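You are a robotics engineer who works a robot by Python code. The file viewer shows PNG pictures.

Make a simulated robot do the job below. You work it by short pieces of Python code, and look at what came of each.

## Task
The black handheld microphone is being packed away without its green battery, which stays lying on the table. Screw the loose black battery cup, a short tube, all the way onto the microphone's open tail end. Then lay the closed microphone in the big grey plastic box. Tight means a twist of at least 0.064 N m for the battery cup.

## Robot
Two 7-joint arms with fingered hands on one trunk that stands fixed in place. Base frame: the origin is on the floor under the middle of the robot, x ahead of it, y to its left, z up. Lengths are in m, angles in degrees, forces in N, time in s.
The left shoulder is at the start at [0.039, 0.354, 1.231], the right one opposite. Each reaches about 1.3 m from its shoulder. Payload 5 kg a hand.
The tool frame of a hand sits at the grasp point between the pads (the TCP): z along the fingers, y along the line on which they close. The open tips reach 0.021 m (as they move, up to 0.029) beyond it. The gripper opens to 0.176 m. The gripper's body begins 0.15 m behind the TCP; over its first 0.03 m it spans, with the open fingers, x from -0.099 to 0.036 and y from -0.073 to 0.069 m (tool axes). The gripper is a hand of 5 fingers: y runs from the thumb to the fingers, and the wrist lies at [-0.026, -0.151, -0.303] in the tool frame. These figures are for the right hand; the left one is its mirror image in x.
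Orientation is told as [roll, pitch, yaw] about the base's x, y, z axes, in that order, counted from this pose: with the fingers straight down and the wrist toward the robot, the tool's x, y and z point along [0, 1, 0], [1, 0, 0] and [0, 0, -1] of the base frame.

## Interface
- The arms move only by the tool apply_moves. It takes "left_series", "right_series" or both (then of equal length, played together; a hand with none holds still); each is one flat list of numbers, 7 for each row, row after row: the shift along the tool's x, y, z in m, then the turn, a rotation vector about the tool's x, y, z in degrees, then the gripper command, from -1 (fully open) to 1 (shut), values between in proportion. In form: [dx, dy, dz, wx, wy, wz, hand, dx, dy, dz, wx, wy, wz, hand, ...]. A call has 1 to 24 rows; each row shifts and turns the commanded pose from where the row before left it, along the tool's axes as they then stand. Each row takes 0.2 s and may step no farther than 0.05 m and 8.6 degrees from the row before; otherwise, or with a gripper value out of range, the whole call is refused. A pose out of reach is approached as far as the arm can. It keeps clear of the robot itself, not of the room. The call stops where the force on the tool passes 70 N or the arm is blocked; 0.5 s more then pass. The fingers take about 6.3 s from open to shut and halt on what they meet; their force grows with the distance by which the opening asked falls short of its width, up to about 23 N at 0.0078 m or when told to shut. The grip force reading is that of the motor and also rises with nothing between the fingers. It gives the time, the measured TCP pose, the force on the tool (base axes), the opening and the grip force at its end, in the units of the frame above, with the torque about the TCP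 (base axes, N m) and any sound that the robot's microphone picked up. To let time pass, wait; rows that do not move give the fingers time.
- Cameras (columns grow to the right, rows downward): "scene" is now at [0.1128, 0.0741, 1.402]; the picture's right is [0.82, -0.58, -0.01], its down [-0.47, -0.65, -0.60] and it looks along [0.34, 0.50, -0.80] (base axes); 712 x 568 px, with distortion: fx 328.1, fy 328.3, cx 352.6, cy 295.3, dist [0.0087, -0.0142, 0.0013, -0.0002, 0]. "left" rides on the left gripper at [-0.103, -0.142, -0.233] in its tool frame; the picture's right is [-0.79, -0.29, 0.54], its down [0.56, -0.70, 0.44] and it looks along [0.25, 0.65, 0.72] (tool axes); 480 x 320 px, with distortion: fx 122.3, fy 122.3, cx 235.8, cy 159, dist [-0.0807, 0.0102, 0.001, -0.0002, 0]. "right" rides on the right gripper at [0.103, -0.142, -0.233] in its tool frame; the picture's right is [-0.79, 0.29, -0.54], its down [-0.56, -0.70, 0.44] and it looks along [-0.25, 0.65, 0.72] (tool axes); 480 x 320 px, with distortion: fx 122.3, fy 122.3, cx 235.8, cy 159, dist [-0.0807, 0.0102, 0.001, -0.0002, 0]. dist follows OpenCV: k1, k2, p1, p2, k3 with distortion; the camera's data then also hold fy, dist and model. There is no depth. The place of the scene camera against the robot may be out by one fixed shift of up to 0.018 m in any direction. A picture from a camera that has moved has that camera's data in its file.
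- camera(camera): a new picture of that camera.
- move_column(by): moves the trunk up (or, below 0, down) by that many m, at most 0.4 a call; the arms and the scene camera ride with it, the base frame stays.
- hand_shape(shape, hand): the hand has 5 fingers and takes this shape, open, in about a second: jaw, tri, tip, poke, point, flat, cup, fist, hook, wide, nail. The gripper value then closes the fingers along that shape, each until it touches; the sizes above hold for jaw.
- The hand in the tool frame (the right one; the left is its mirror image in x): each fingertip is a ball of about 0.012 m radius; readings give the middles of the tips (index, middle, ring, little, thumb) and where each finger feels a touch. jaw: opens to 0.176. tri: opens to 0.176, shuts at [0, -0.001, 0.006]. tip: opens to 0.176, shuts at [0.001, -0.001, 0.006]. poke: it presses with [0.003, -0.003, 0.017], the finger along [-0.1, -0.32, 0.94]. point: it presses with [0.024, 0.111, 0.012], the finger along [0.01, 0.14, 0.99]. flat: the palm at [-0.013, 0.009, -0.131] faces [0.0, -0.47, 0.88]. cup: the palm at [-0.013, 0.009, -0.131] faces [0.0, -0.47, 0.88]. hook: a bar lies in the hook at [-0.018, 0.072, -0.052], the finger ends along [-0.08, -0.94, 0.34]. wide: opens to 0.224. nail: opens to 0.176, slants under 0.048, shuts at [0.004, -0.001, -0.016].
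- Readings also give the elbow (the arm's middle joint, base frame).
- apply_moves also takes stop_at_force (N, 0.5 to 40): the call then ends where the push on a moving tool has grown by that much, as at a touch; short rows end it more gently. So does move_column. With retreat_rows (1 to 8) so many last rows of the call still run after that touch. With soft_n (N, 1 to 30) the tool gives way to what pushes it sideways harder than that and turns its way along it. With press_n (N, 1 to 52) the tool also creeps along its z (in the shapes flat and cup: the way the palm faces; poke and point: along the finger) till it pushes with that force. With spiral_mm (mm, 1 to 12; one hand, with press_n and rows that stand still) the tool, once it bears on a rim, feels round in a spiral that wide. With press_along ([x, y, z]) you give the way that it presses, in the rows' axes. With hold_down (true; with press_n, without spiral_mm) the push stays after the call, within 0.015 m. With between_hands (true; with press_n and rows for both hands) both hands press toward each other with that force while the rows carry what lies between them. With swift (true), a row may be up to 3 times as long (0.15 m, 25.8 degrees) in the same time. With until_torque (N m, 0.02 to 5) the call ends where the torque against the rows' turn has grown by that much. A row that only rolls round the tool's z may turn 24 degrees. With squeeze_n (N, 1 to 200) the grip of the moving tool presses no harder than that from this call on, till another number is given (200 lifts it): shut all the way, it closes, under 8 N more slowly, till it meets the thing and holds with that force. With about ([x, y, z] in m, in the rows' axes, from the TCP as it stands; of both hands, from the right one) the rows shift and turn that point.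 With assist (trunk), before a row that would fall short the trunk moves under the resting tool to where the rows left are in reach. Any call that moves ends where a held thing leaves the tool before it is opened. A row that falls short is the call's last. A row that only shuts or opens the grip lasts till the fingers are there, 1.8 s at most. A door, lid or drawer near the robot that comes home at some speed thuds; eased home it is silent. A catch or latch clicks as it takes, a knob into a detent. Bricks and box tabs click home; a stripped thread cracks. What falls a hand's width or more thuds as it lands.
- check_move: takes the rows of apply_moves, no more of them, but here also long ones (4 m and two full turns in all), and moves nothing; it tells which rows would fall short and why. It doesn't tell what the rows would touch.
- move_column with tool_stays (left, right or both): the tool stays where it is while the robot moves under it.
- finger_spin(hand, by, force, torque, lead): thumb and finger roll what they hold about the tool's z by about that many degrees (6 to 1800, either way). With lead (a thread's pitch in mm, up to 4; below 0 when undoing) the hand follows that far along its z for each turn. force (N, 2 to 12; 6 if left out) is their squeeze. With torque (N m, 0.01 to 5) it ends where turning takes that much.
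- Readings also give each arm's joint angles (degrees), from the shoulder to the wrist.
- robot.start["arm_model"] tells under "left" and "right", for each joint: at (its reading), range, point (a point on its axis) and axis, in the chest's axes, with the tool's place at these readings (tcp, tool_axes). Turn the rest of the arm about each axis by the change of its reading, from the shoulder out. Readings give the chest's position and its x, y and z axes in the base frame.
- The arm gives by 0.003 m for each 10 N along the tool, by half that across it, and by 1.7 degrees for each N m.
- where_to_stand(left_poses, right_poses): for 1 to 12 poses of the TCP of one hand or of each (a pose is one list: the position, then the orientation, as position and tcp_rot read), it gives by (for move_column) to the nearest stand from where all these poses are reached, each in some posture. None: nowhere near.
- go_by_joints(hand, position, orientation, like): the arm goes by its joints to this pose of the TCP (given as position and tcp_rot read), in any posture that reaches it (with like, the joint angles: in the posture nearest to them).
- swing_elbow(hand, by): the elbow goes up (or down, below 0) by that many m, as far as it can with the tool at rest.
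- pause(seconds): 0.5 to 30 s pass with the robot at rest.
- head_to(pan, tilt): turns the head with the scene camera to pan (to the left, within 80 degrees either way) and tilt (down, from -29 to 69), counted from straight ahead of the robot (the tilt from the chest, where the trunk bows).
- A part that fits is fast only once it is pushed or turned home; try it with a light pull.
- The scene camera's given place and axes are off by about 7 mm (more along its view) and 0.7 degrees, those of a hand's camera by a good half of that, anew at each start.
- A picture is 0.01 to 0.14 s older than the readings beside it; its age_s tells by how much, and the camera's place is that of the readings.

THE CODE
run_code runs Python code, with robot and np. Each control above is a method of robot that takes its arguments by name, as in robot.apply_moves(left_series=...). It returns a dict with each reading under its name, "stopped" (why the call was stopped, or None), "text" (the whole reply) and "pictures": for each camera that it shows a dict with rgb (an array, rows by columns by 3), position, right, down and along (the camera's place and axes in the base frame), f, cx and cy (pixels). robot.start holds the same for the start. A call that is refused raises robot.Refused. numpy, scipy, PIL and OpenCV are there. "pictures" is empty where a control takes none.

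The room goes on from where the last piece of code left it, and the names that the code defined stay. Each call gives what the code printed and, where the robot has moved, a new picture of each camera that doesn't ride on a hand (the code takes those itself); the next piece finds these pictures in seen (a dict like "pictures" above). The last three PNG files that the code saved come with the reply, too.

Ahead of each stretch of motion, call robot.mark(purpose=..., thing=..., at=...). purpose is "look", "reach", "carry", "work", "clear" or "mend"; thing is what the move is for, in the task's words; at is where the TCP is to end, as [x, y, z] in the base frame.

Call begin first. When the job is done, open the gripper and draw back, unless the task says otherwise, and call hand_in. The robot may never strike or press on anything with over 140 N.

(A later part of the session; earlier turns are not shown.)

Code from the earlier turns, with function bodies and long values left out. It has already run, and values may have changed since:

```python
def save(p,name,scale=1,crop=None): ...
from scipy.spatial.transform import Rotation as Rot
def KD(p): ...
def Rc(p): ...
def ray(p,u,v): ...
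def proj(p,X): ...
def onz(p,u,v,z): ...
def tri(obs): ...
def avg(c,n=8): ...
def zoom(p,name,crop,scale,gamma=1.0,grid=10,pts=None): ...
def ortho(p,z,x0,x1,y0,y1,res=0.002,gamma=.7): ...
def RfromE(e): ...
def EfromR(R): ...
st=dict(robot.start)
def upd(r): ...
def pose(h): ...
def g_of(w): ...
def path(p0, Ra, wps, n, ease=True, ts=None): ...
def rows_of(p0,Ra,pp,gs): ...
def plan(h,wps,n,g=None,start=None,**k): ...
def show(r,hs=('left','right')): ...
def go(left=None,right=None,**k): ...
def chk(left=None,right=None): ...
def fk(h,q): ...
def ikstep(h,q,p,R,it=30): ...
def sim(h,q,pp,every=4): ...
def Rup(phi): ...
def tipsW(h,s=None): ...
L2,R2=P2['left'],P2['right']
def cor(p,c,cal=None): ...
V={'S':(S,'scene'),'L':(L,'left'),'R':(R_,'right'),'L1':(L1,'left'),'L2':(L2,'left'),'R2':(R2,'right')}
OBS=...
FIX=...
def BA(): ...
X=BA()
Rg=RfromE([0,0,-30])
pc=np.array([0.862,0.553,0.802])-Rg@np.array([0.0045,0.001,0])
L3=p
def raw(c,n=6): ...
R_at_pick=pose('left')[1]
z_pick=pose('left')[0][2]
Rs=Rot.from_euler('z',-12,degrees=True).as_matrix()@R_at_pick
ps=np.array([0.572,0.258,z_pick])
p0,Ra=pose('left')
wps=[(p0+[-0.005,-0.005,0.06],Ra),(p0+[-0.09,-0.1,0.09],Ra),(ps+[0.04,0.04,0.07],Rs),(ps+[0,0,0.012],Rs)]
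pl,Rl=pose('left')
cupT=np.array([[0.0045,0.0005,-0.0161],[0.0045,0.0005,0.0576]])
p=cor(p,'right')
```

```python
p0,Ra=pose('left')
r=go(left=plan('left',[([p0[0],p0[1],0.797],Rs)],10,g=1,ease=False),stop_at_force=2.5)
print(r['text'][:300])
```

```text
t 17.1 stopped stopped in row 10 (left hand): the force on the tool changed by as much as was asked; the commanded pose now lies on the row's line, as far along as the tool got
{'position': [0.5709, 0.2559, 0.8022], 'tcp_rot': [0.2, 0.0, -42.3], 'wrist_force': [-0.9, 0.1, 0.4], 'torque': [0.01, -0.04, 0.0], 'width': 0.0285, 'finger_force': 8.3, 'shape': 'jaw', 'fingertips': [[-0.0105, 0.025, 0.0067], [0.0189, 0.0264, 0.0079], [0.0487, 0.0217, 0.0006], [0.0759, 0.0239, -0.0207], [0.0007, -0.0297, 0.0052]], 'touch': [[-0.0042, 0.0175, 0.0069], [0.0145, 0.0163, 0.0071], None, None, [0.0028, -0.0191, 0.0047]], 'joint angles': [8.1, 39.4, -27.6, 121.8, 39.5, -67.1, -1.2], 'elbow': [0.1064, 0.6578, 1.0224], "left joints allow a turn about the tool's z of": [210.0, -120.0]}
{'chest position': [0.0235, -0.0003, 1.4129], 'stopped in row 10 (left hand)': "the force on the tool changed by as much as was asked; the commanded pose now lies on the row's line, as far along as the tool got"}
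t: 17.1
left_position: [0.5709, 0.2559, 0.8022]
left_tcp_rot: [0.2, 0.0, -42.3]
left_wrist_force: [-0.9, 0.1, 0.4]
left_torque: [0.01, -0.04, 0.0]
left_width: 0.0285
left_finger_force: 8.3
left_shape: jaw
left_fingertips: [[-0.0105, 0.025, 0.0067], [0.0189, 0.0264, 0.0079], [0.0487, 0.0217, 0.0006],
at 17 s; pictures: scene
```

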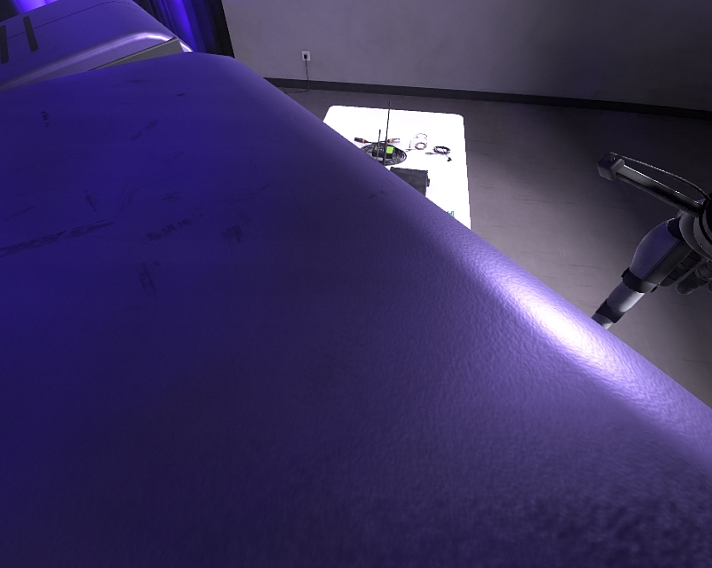

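```python
pl,Rl=pose('left');cupW=pl+cupT@Rl.T;print(cupW)
robot.mark(purpose='clear',thing='battery cup',at=[float(pl[0]),float(pl[1]),0.86])
r=go(left=[[0,0,0,0,0,0,g_of(0.07)]])
L5=raw('left');p=cor(L5,'left')
zoom(p,'l.png',(205,155,275,225),12,0.6,5,pts=proj(p,np.r_[tipsW('left'),cupW]))
ax=X['head']-X['tail'];ax[2]=0;ax/=np.linalg.norm(ax);print(np.degrees(np.arctan2(ax[1],ax[0])))
pm=X['head']-0.080*ax;pm[2]=0.83
Rm=RfromE([0,0,-46])
wl=[(pl+[0,0,0.055],Rl),((pl+pm)/2*[1,1,0]+[0,0,0.87],Rm),(pm,Rm)]
Rr=RfromE([0,0,60]);pr=np.r_[cupW[0][:2],0.875]
wr=[([0.62,0.13,1.02],RfromE([0,0,40])),(pr,Rr)]
sim('left',st['left_joint angles'],path(*pose('left'),wl,16))
sim('right',st['right_joint angles'],path(*pose('right'),wr,16))
chk(left=plan('left',wl,16),right=plan('right',wr,16,g=g_of(0.075)))
```

```text
[[0.5743 0.2589 0.8183]
 [0.5744 0.259  0.7446]]
t 18.4 stopped None
{'position': [0.5711, 0.2559, 0.802], 'tcp_rot': [0.2, 0.0, -42.3], 'wrist_force': [-0.8, 0.3, -0.9], 'mean force': [-0.13, 0.09, 0.22], 'torque': [0.0, 0.0, -0.02], 'width': 0.0682, 'finger_force': 0.2, 'shape': 'jaw', 'fingertips': [[-0.0104, 0.0474, 0.0073], [0.0198, 0.0486, 0.0066], [0.0484, 0.0478, 0.0002], [0.0745, 0.0523, -0.0208], [-0.001, -0.0491, 0.005]], 'joint angles': [8.1, 39.4, -27.6, 121.8, 39.5, -67.1, -1.2], 'elbow': [0.1053, 0.6572, 1.0219], "left joints allow a turn about the tool's z of": [210.0, -120.0]}
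{'chest position': [0.0237, -0.0002, 1.4129]}
43.99694976490003
3 [0.571 0.256 0.857] [ 12.  40. -27. 124.  43. -72.   1.] 0.0 elbow [0.135 0.66  1.031]
7 [0.613 0.321 0.869] [ 15.  44. -23. 118.  54. -70.  -9.] 0.0 elbow [0.149 0.692 1.064]
11 [0.659 0.393 0.857] [ 17.  47. -21. 108.  62. -67. -19.] 0.0 elbow [0.158 0.708 1.084]
15 [0.685 0.434 0.83 ] [ 18.  46. -21. 101.  65. -65. -26.] 0.0 elbow [0.164 0.707 1.085]
3 [0.648 0.074 1.098] [  96.   15.  -97.  111. -124.   79.  -93.] 0.0 elbow [ 0.516 -0.448  1.453]
7 [0.623 0.123 1.03 ] [  92.   14. -100.  109. -127.   63. -111.] 0.0 elbow [ 0.519 -0.444  1.412]
11 [0.595 0.197 0.942] [  86.    8. -105.  101. -129.   52. -122.] 0.0 elbow [ 0.523 -0.386  1.36 ]
15 [0.574 0.259 0.875] [  81.    1. -108.   92. -129.   45. -130.] 0.0 elbow [ 0.517 -0.324  1.32 ]
every row is in reach
left fingertips at the last pose, as now bent (base frame): [[0.712, 0.393, 0.824], [0.734, 0.413, 0.824], [0.754, 0.433, 0.831], [0.776, 0.448, 0.852], [0.652, 0.469, 0.826]]
right fingertips at the last pose, as now bent (base frame): [[0.614, 0.35, 0.869], [0.64, 0.335, 0.868], [0.666, 0.322, 0.875], [0.687, 0.306, 0.907], [0.523, 0.171, 0.871]]
at 18 s; pictures: scene, l.png
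```

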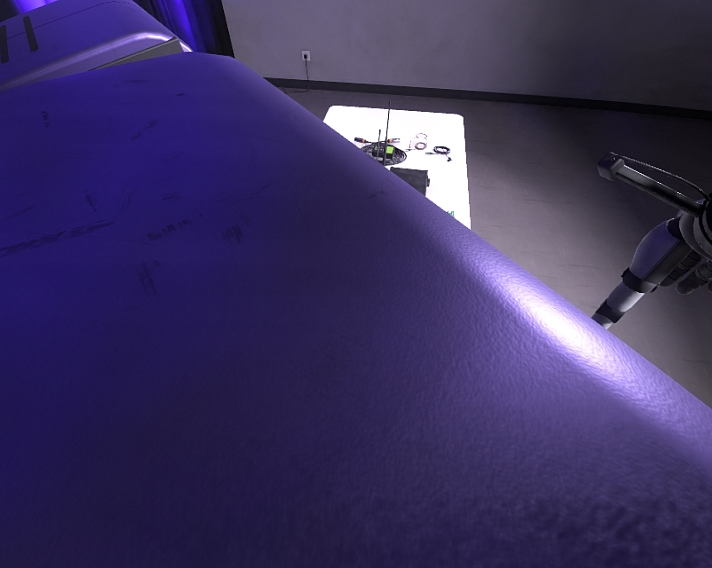

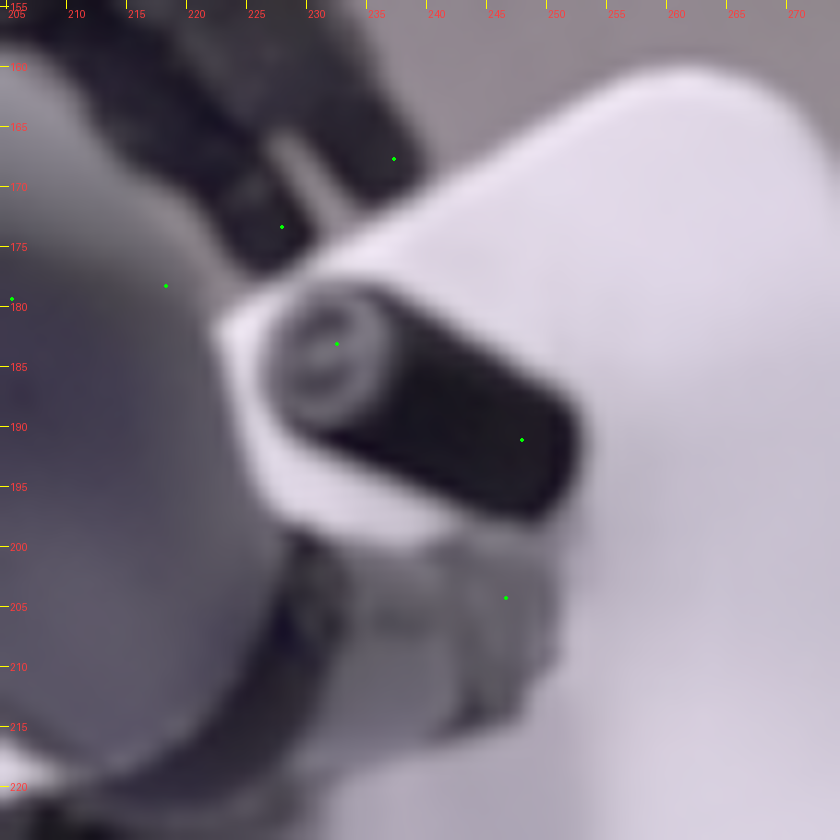

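```python
robot.mark(purpose='reach',thing='microphone',at=[float(pm[0]),float(pm[1]),0.77])
r=upd(robot.hand_shape(shape='tip',hand='right'));show(r,['right'])
Rr=RfromE([0,0,45]);wr=[([0.625,0.12,1.02],RfromE([0,0,25])),(pr,Rr)]
a=plan('left',wl,11,g=g_of(0.07));a=np.r_[a,[[0,0,0,0,0,0,g_of(0.07)]]*7]
b=plan('right',wr,18,g=g_of(0.07))
r=go(left=a,right=b)
L6,R6=raw('left',8),raw('right',8);st6=dict(st)
pts=np.r_[tipsW('left'),tipsW('right'),cupW,[X['head'],X['lcd'],X['tail']]]
p=cor(L6,'left');zoom(p,'l.png',(170,100,400,260),6,0.6,10,pts=proj(p,pts))
p=cor(R6,'right');zoom(p,'r.png',(100,60,330,240),6,0.6,10,pts=proj(p,pts))
```

```text
t 19.3 stopped None
{'position': [0.6606, 0.056, 1.1315], 'tcp_rot': [-0.2, 0.0, -0.2], 'wrist_force': [-0.2, -0.5, 0.4], 'torque': [-0.05, -0.03, -0.02], 'width': 0.1683, 'finger_force': 0.1, 'shape': 'tip', 'fingertips': [[0.0003, 0.1001, 0.0056], [-0.0161, -0.0071, -0.0743], [-0.0439, -0.0136, -0.0882], [-0.064, -0.0145, -0.0988], [0.0, -0.1011, 0.004]], 'joint angles': [99.0, 12.9, -94.6, 111.0, -120.8, 90.5, -80.6], 'elbow': [0.5143, -0.4292, 1.4814]}
{'chest position': [0.0235, -0.0001, 1.4129]}
t 24.4 stopped None
{'position': [0.6871, 0.4349, 0.8313], 'tcp_rot': [0.1, -0.2, -45.8], 'wrist_force': [-0.1, -1.1, 0.5], 'torque': [0.03, -0.02, 0.03], 'width': 0.0684, 'finger_force': 0.0, 'shape': 'jaw', 'fingertips': [[-0.0104, 0.0474, 0.0073], [0.0198, 0.0486, 0.0066], [0.0484, 0.0478, 0.0002], [0.0745, 0.0523, -0.0208], [-0.001, -0.0491, 0.005]], 'joint angles': [16.6, 47.9, -19.7, 103.1, 65.3, -64.3, -25.1], 'elbow': [0.1487, 0.7145, 1.0881], "left joints allow a turn about the tool's z of": [160.0, -110.0]}
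{'position': [0.572, 0.2595, 0.8754], 'tcp_rot': [0.1, -0.3, 45.1], 'wrist_force': [0.3, -0.2, 1.2], 'torque': [0.0, 0.05, 0.0], 'width': 0.067, 'finger_force': 0.1, 'shape': 'tip', 'fingertips': [[0.0006, 0.0472, 0.007], [-0.0165, -0.0061, -0.0822], [-0.0435, -0.0126, -0.0971], [-0.0642, -0.0134, -0.1077], [0.0001, -0.0482, 0.0048]], 'joint angles': [82.0, -1.6, -108.4, 96.1, -139.0, 56.3, -107.5], 'elbow': [0.5147, -0.3054, 1.3238], "right joints allow a turn about the tool's z of": [80.0, -30.0]}
{'chest position': [0.0237, -0.0002, 1.4127]}
at 24 s; pictures: scene, l.png, r.png
```

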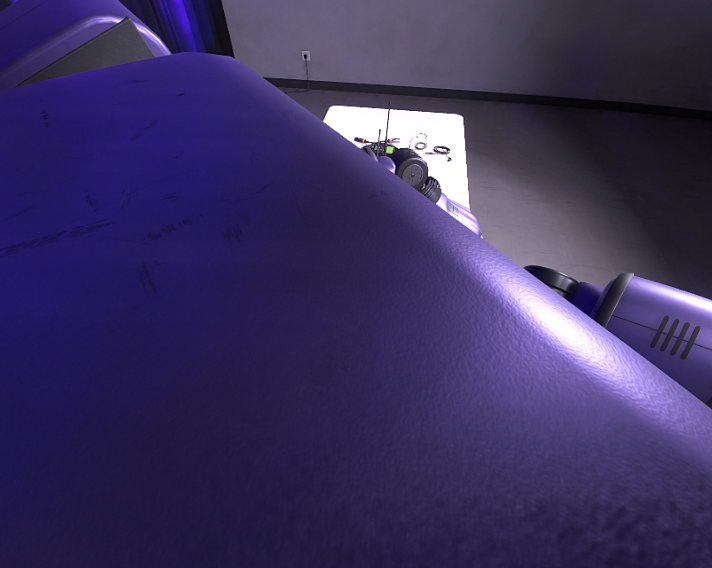

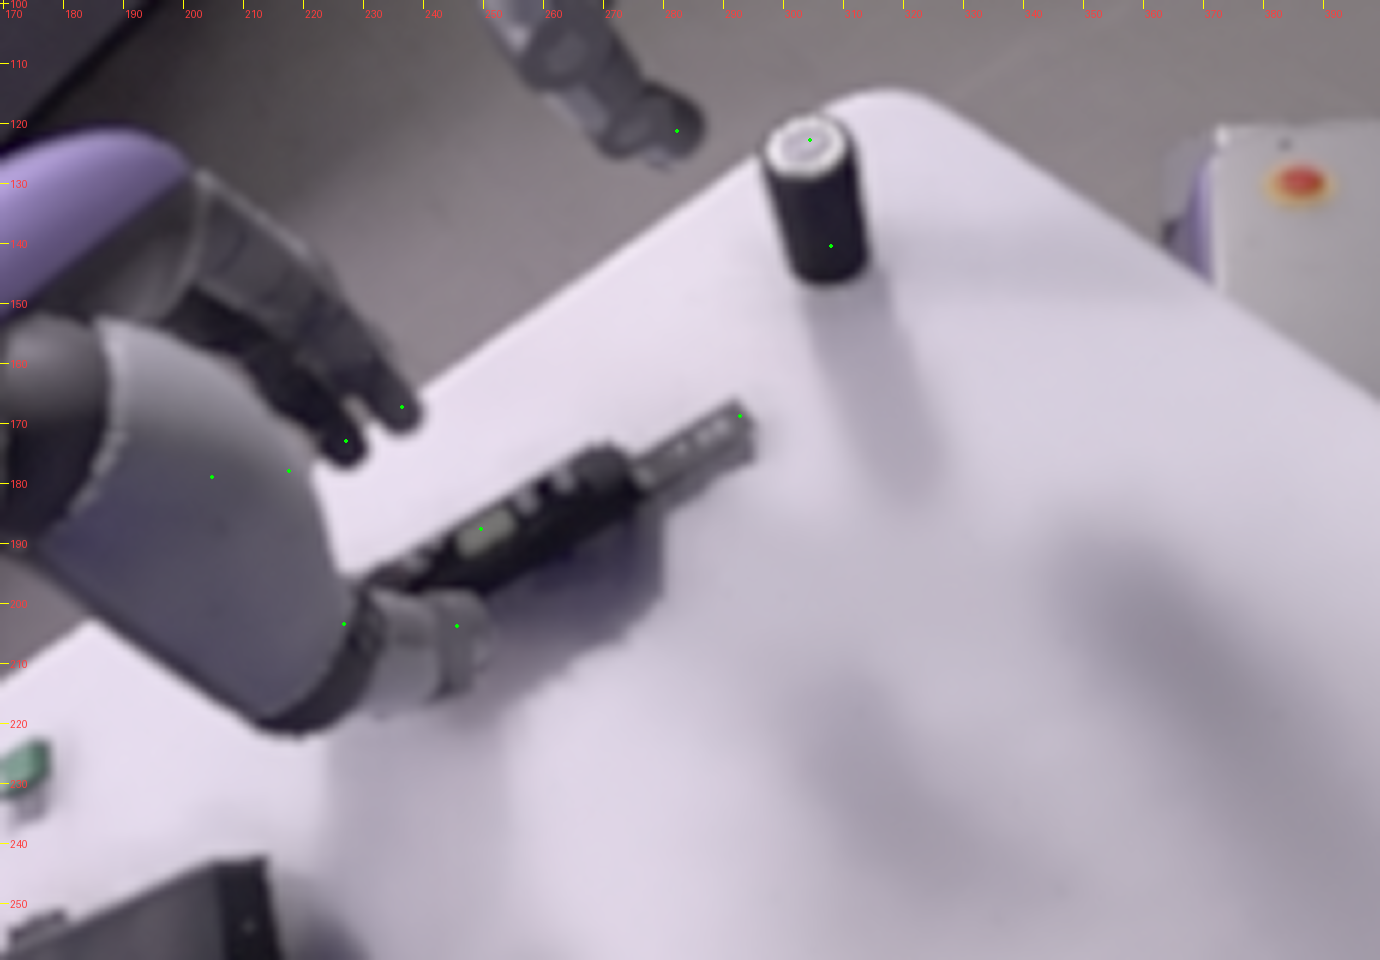

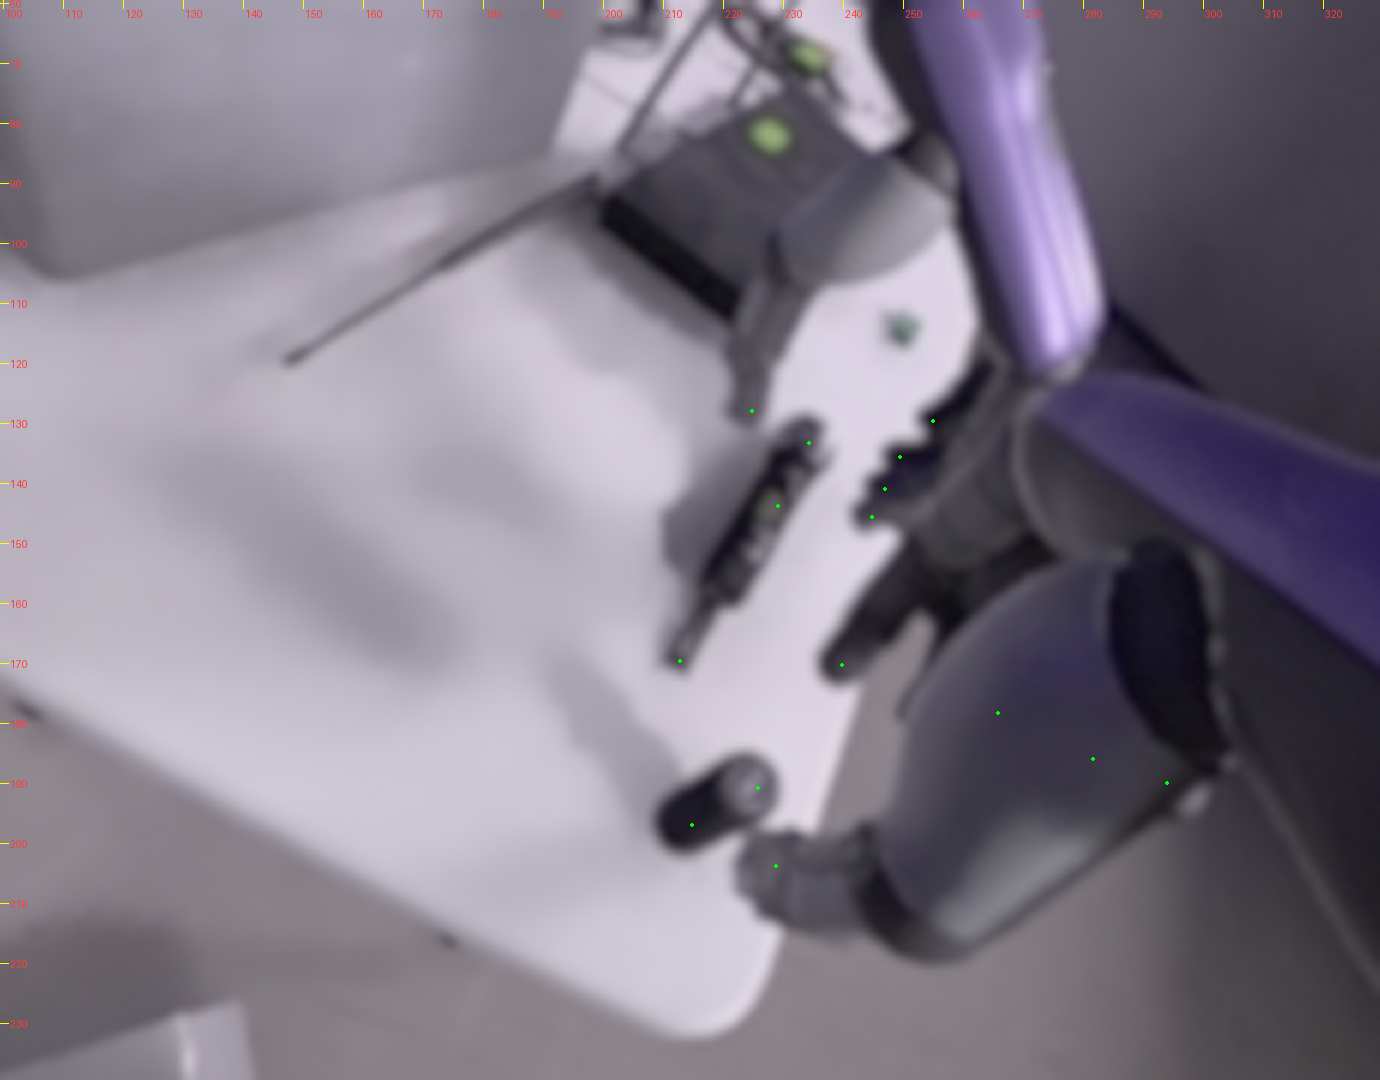

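```python
zoom(L6,'l.png',(220,105,320,215),11,0.6,5)
zoom(R6,'r.png',(200,120,260,215),13,0.6,5)
zoom(L5,'l2.png',(130,170,260,255),10,0.6,5)
```

```text
at 24 s; pictures: l.png, r.png, l2.png
```

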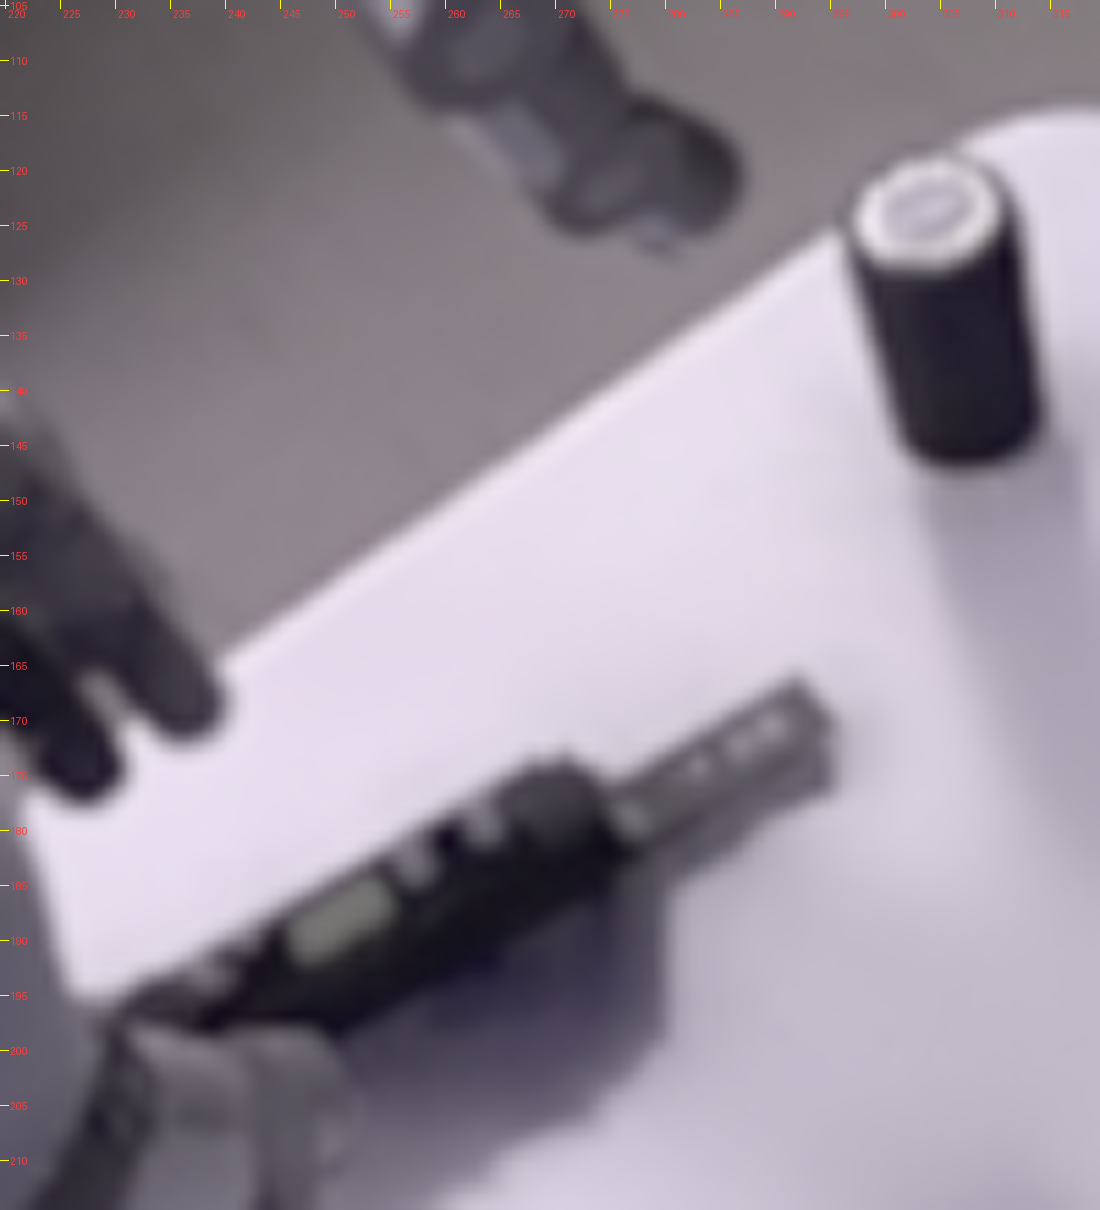

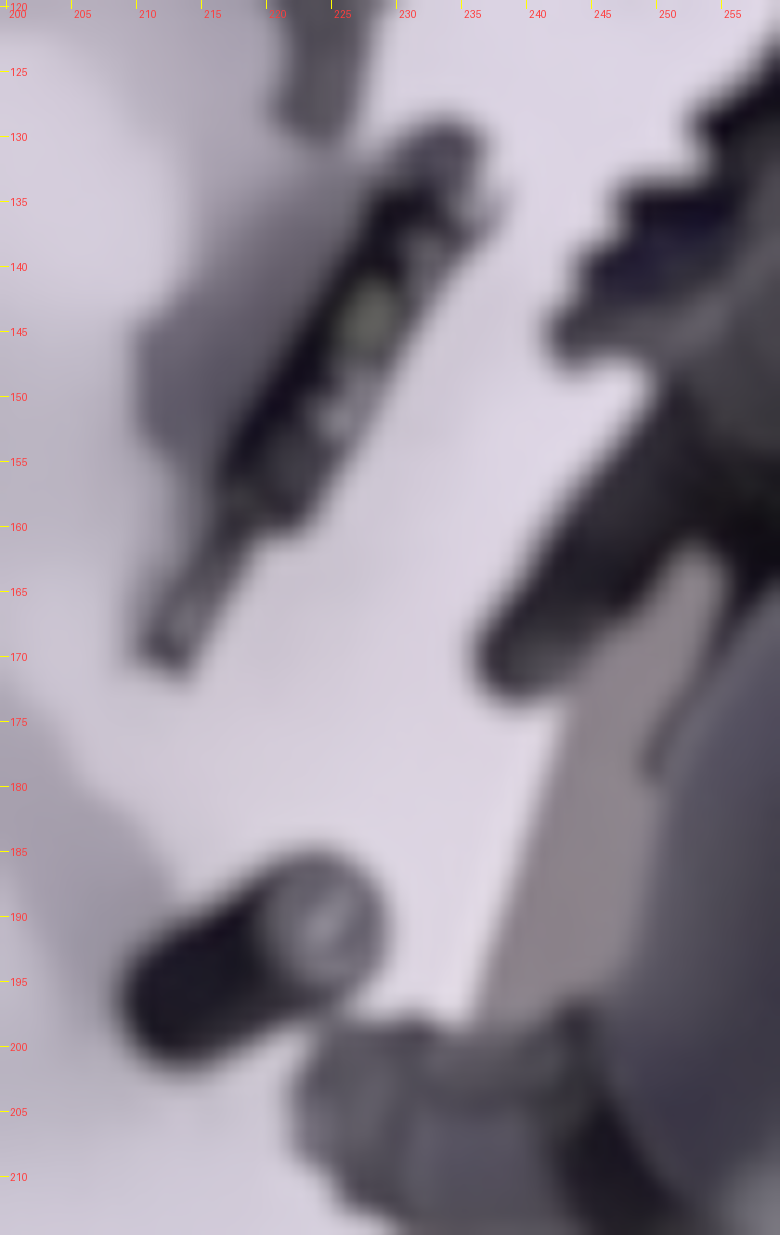

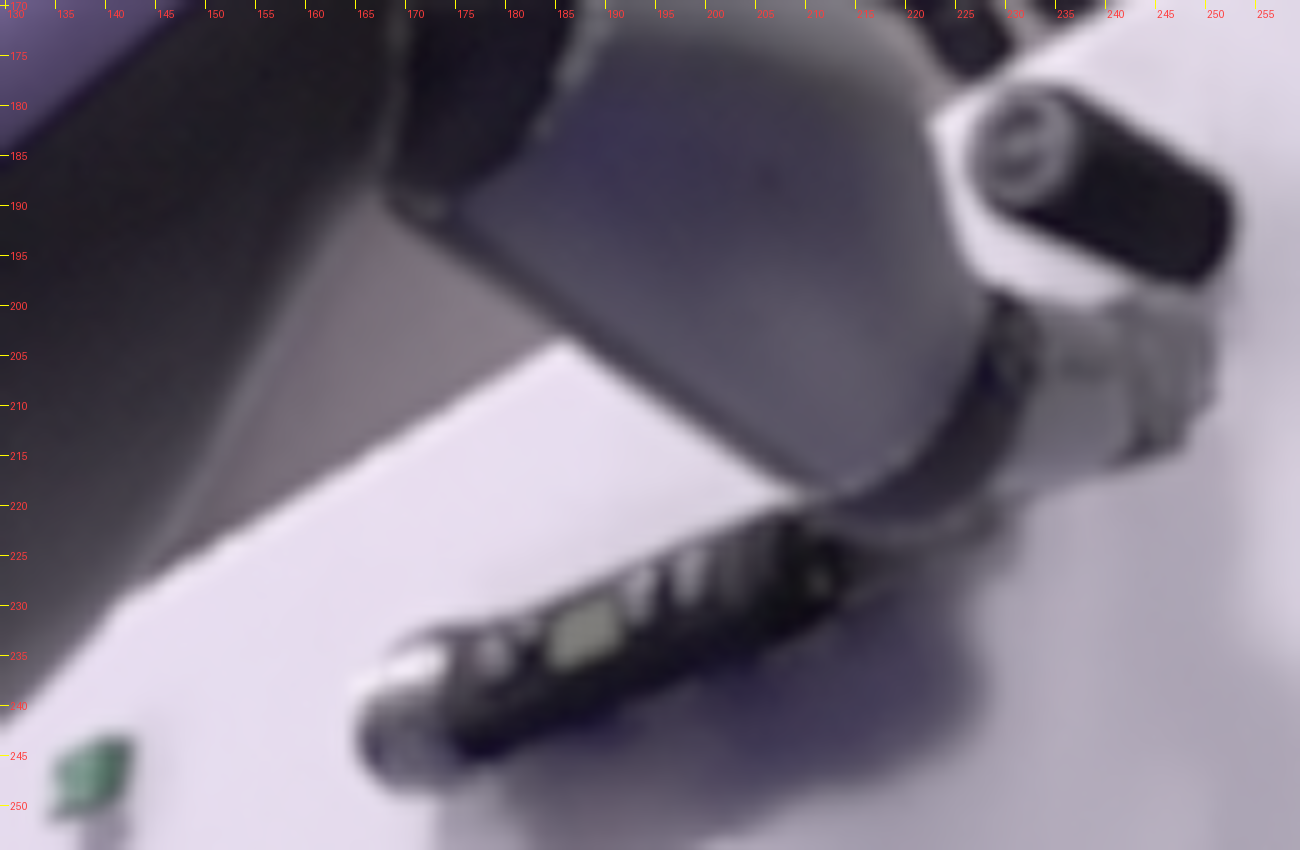

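```python
V.update({'L5':(L5,'left'),'L6':(L6,'left'),'R6':(R6,'right')})
OBS['cup2top']={'L5':(231.5,184),'L6':(303.8,123.6),'R6':(224.3,190.7)}
OBS['cup2bot']={'L5':(247.7,191.8),'L6':(307.5,141.8),'R6':(213,196.7)}
OBS['lcd'].update({'L5':(188,232.6),'L6':(250.3,188.1),'R6':(227.6,144.3)})
OBS['tail'].update({'L6':(293.6,168.6),'R6':(212.1,170.6),'L2':(413,177)})
OBS['head'].update({'L5':(172,240.8),'R6':(233.5,133.5)})
OBS['batt'].update({'L5':(138.7,247),'R6':(249.8,114.2)})
OBS['anttip']={'L':(314,185.5),'L1':(316.5,196.7),'R6':(147.3,119.6)}
tl,tr=tipsW('left',st6),tipsW('right',st6)
FIX+=[('L6',tl[0],(236.2,168.3)),('L6',tl[1],(227,173.7)),('L6',tr[0],(281.6,120.3)),('R6',tr[0],(239.4,170)),('R6',tl[0],(243.8,145.2))]
X=BA();print(cupW)
```

```text
scene [ 0.0075  0.0099 -0.0016] [-0.5634  0.3337  0.0368]
left [0.0002 0.     0.0028] [-0.4152 -0.0184 -0.0418]
right [ 0.0006  0.0017 -0.0022] [ 0.4581 -0.3078  0.0544]
cuptop [0.8625 0.5528 0.8175] [0.0016 0.001  0.0021]
cupbot [0.8625 0.5528 0.7433] [0.0016 0.001  0.0024]
head [0.7431 0.4889 0.7704] [0.0013 0.001  0.0018]
lcd [0.6814 0.4286 0.7798] [0.0011 0.0008 0.0016]
tail [0.5964 0.3455 0.7475] [0.0009 0.0009 0.0017]
batt [0.9674 0.6584 0.75  ] [0.0034 0.0025 0.0029]
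cup2top [0.5755 0.2603 0.8167] [0.0013 0.001  0.0019]
cup2bot [0.5758 0.2603 0.7397] [0.0014 0.0011 0.0027]
anttip [0.4265 0.5359 0.7663] [0.0012 0.0014 0.0026]
rms 0.6304496908716978 1.8771595514846524
[[0.5743 0.2589 0.8183]
 [0.5744 0.259  0.7446]]
at 24 s; pictures: none, as the robot has not moved
```

```python
Rm=RfromE([0,0,-45.6]);pm=np.array([0.6859,0.4330,0.7665])+Rm@[0,0.001,0]
pr=np.array([0.5750,0.2596,0.801])-Rr@[0.0003,-0.0005,0]
robot.mark(purpose='reach',thing='microphone and battery cup',at=list(map(float,pm)))
r=go(left=plan('left',[(pm+[0,0,0.03],Rm),(pm,Rm)],7,g=g_of(0.062)),right=plan('right',[(pr+[0,0,0.04],Rr),(pr,Rr)],7,g=g_of(0.055)))
L7,R7=raw('left',6),raw('right',6);st7=dict(st)
pts=np.r_[tipsW('left'),tipsW('right'),[X['cup2top'],X['cup2bot'],X['head'],X['lcd'],X['tail']]]
p=cor(L7,'left');zoom(p,'l.png',(200,70,330,220),8,0.6,10,pts=proj(p,pts))
p=cor(R7,'right');zoom(p,'r.png',(200,100,290,220),10,0.6,10,pts=proj(p,pts))
print(pm,pr)
```

```text
t 26.3 stopped None
{'position': [0.6866, 0.4327, 0.7671], 'tcp_rot': [0.1, -0.2, -45.8], 'wrist_force': [0.6, 0.9, 1.1], 'torque': [0.06, 0.0, 0.0], 'width': 0.0632, 'finger_force': 0.0, 'shape': 'jaw', 'fingertips': [[-0.01, 0.0433, 0.0073], [0.0193, 0.0426, 0.0065], [0.048, 0.0445, 0.0001], [0.0739, 0.0481, -0.0202], [-0.0006, -0.0455, 0.0056]], 'joint angles': [14.6, 45.3, -21.5, 98.2, 63.8, -59.7, -29.2], 'elbow': [0.1429, 0.6979, 1.0719], "left joints allow a turn about the tool's z of": [160.0, -110.0]}
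{'position': [0.5761, 0.2594, 0.8008], 'tcp_rot': [0.2, 0.3, 45.2], 'wrist_force': [-0.3, -0.4, 0.7], 'torque': [-0.01, 0.06, 0.01], 'width': 0.0563, 'finger_force': 0.1, 'shape': 'tip', 'fingertips': [[-0.0002, 0.041, 0.0069], [-0.0145, -0.007, -0.0834], [-0.0429, -0.0119, -0.0964], [-0.063, -0.0138, -0.1082], [0.0006, -0.0418, 0.0052]], 'joint angles': [71.0, -0.9, -105.4, 90.3, -145.5, 56.2, -114.0], 'elbow': [0.4892, -0.3114, 1.2366], "right joints allow a turn about the tool's z of": [70.0, -30.0]}
{'chest position': [0.0238, -0.0003, 1.413]}
[0.6866 0.4323 0.7665] [0.5756 0.2597 0.801 ]
at 26 s; pictures: scene, l.png, r.png
```

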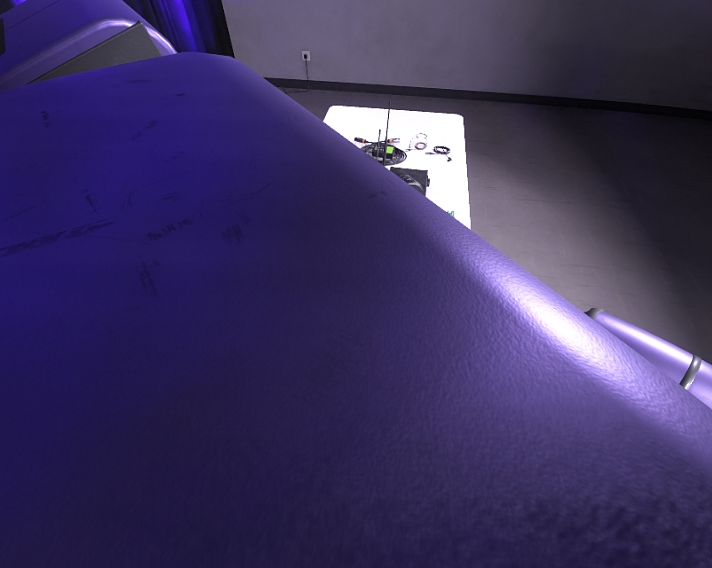

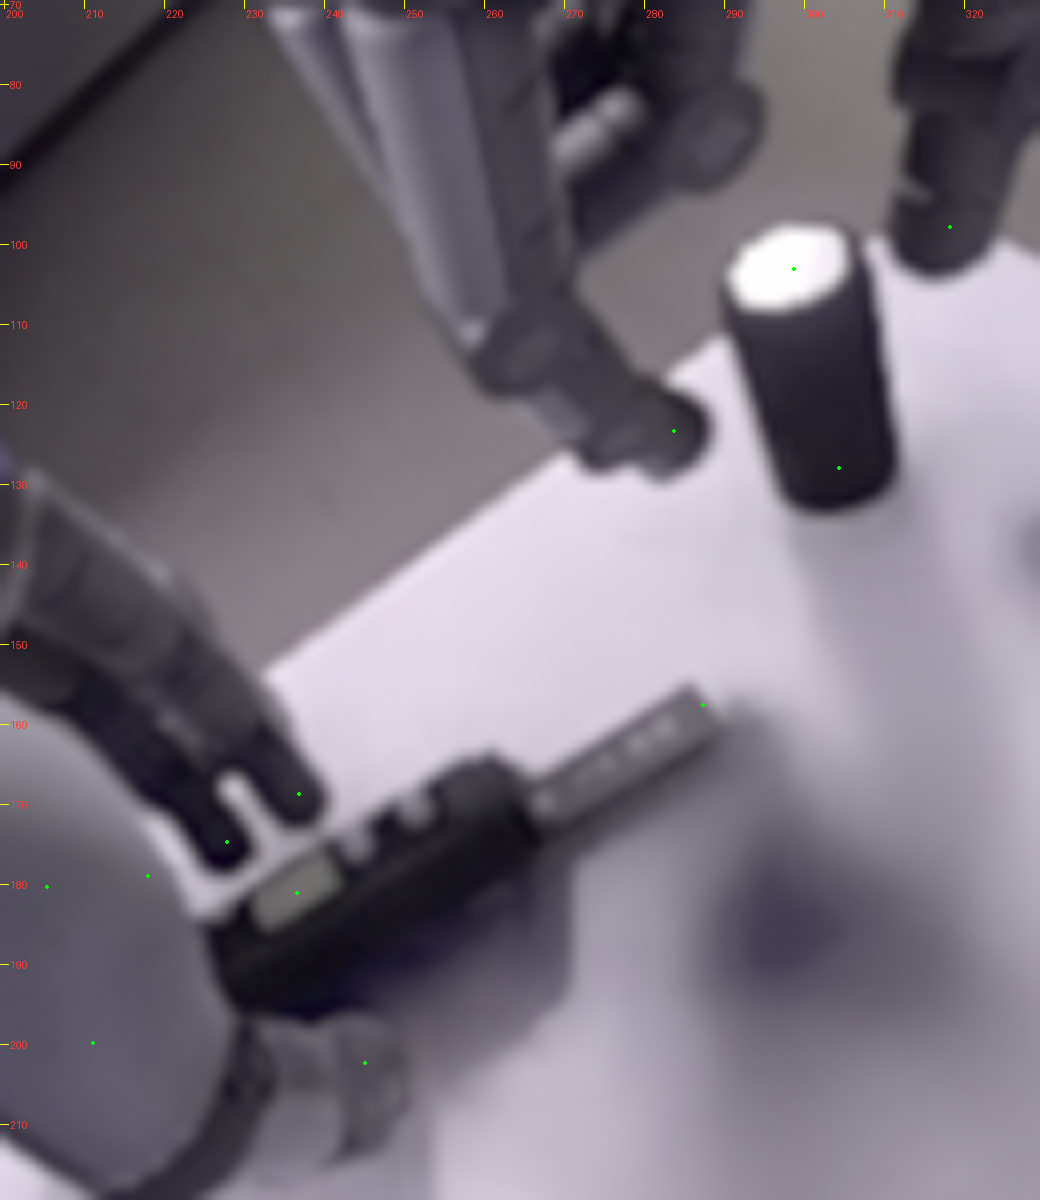

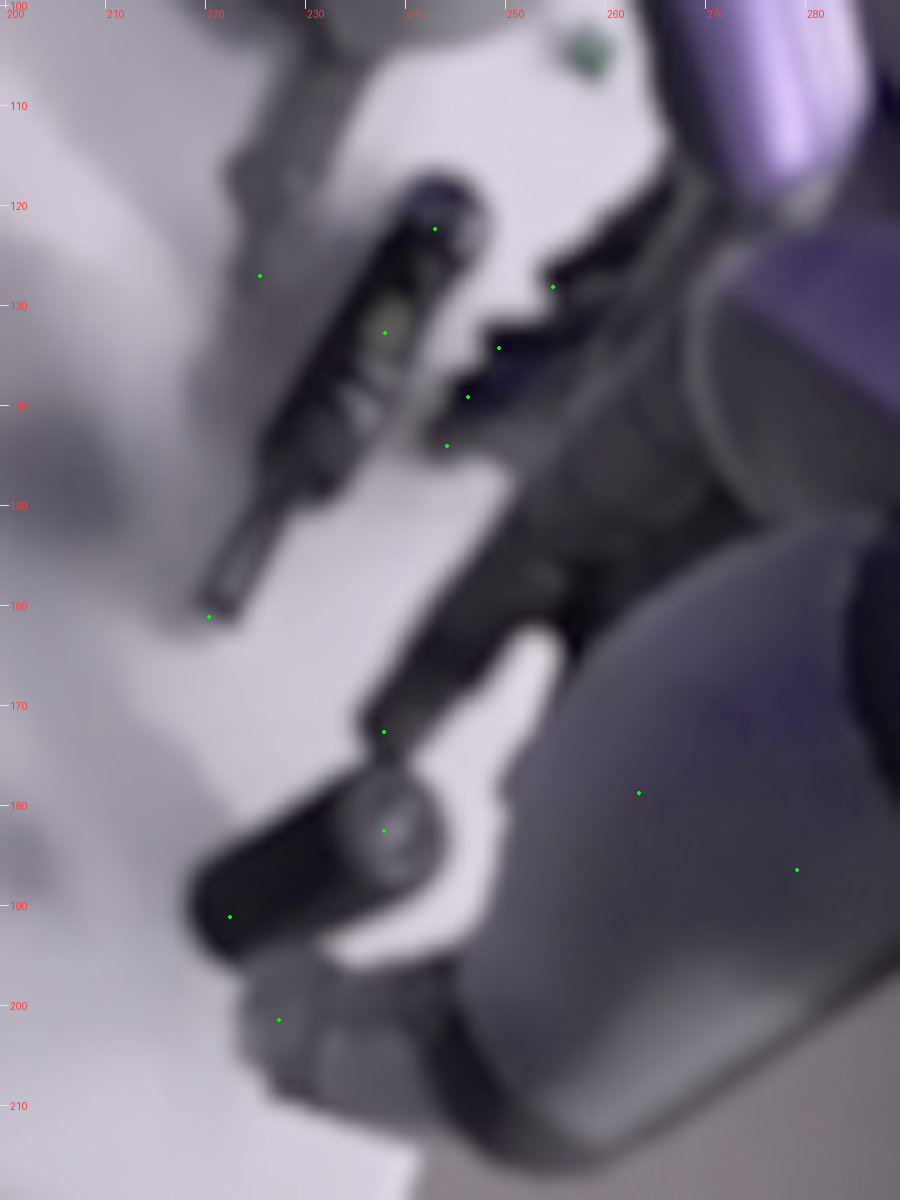

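```python
r=go(left=[[0,0,0,0,0,0,1]],squeeze_n=22)
r=go(right=[[0,0,0,0,0,0,1]],squeeze_n=10)
L8,R8=raw('left',6),raw('right',6);st8=dict(st)
pts=np.r_[tipsW('left'),tipsW('right'),[X['cup2top'],X['cup2bot'],X['head'],X['lcd'],X['tail']]]
p=cor(L8,'left');zoom(p,'l.png',(200,70,330,220),8,0.6,10,pts=proj(p,pts))
p=cor(R8,'right');zoom(p,'r.png',(200,100,290,220),10,0.6,10,pts=proj(p,pts))
show(r,['left'])
```

```text
t 28.1 stopped None
{'position': [0.6865, 0.4329, 0.7668], 'tcp_rot': [0.1, -0.2, -45.9], 'wrist_force': [0.7, 0.3, -0.3], 'mean force': [-0.07, -0.12, 0.11], 'torque': [0.02, -0.02, -0.04], 'width': 0.0329, 'finger_force': 21.6, 'shape': 'jaw', 'fingertips': [[-0.0107, 0.0245, 0.0066], [0.0188, 0.0265, 0.0053], [0.0476, 0.0244, 0.0], [0.0738, 0.0243, -0.0215], [-0.0018, -0.0323, 0.0058]], 'touch': [[-0.0108, 0.0159, 0.0064], [0.0191, 0.0148, 0.0063], [0.0478, 0.0152, -0.0002], None, [-0.0013, -0.0205, 0.0049]], 'joint angles': [14.6, 45.3, -21.5, 98.2, 63.8, -59.6, -29.2], 'elbow': [0.1429, 0.6979, 1.0719], "left joints allow a turn about the tool's z of": [160.0, -110.0]}
{'chest position': [0.0237, -0.0001, 1.413]}
t 29.8 stopped None
{'position': [0.5758, 0.2597, 0.8007], 'tcp_rot': [0.1, 0.2, 45.1], 'wrist_force': [0.3, 0.4, -0.2], 'mean force': [-0.06, 0.04, 0.09], 'torque': [-0.01, -0.02, 0.0], 'width': 0.0344, 'finger_force': 10.0, 'shape': 'tip', 'fingertips': [[0.0, 0.0286, 0.0072], [-0.015, -0.0063, -0.0924], [-0.0436, -0.0116, -0.106], [-0.0635, -0.0119, -0.1161], [-0.0003, -0.0298, 0.0053]], 'touch': [[0.0001, 0.0193, 0.0076], None, None, None, [-0.0005, -0.0191, 0.0051]], 'joint angles': [71.0, -0.9, -105.4, 90.3, -145.6, 56.2, -113.9], 'elbow': [0.4892, -0.3114, 1.2366], "right joints allow a turn about the tool's z of": [70.0, -30.0]}
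{'chest position': [0.0238, -0.0001, 1.413]}
t 29.8 stopped None
{'position': [0.6866, 0.4328, 0.7668], 'tcp_rot': [0.1, -0.2, -45.9], 'wrist_force': [-0.9, 0.3, 0.4], 'mean force': [-0.31, -0.11, 0.11], 'torque': [-0.01, 0.0, -0.01], 'width': 0.0327, 'finger_force': 21.9, 'shape': 'jaw', 'fingertips': [[-0.0103, 0.0246, 0.0071], [0.0201, 0.0262, 0.0061], [0.0476, 0.0244, 0.0], [0.0738, 0.0243, -0.0215], [-0.0018, -0.0323, 0.0058]], 'touch': [[-0.0104, 0.0158, 0.0074], [0.0186, 0.0157, 0.0065], [0.0472, 0.0133, -0.0003], None, [-0.0005, -0.0217, 0.0049]], 'joint angles': [14.6, 45.3, -21.5, 98.2, 63.8, -59.6, -29.2], 'elbow': [0.1429, 0.6979, 1.0719]}
{'chest position': [0.0238, -0.0001, 1.413]}
at 30 s; pictures: scene, l.png, r.png
```

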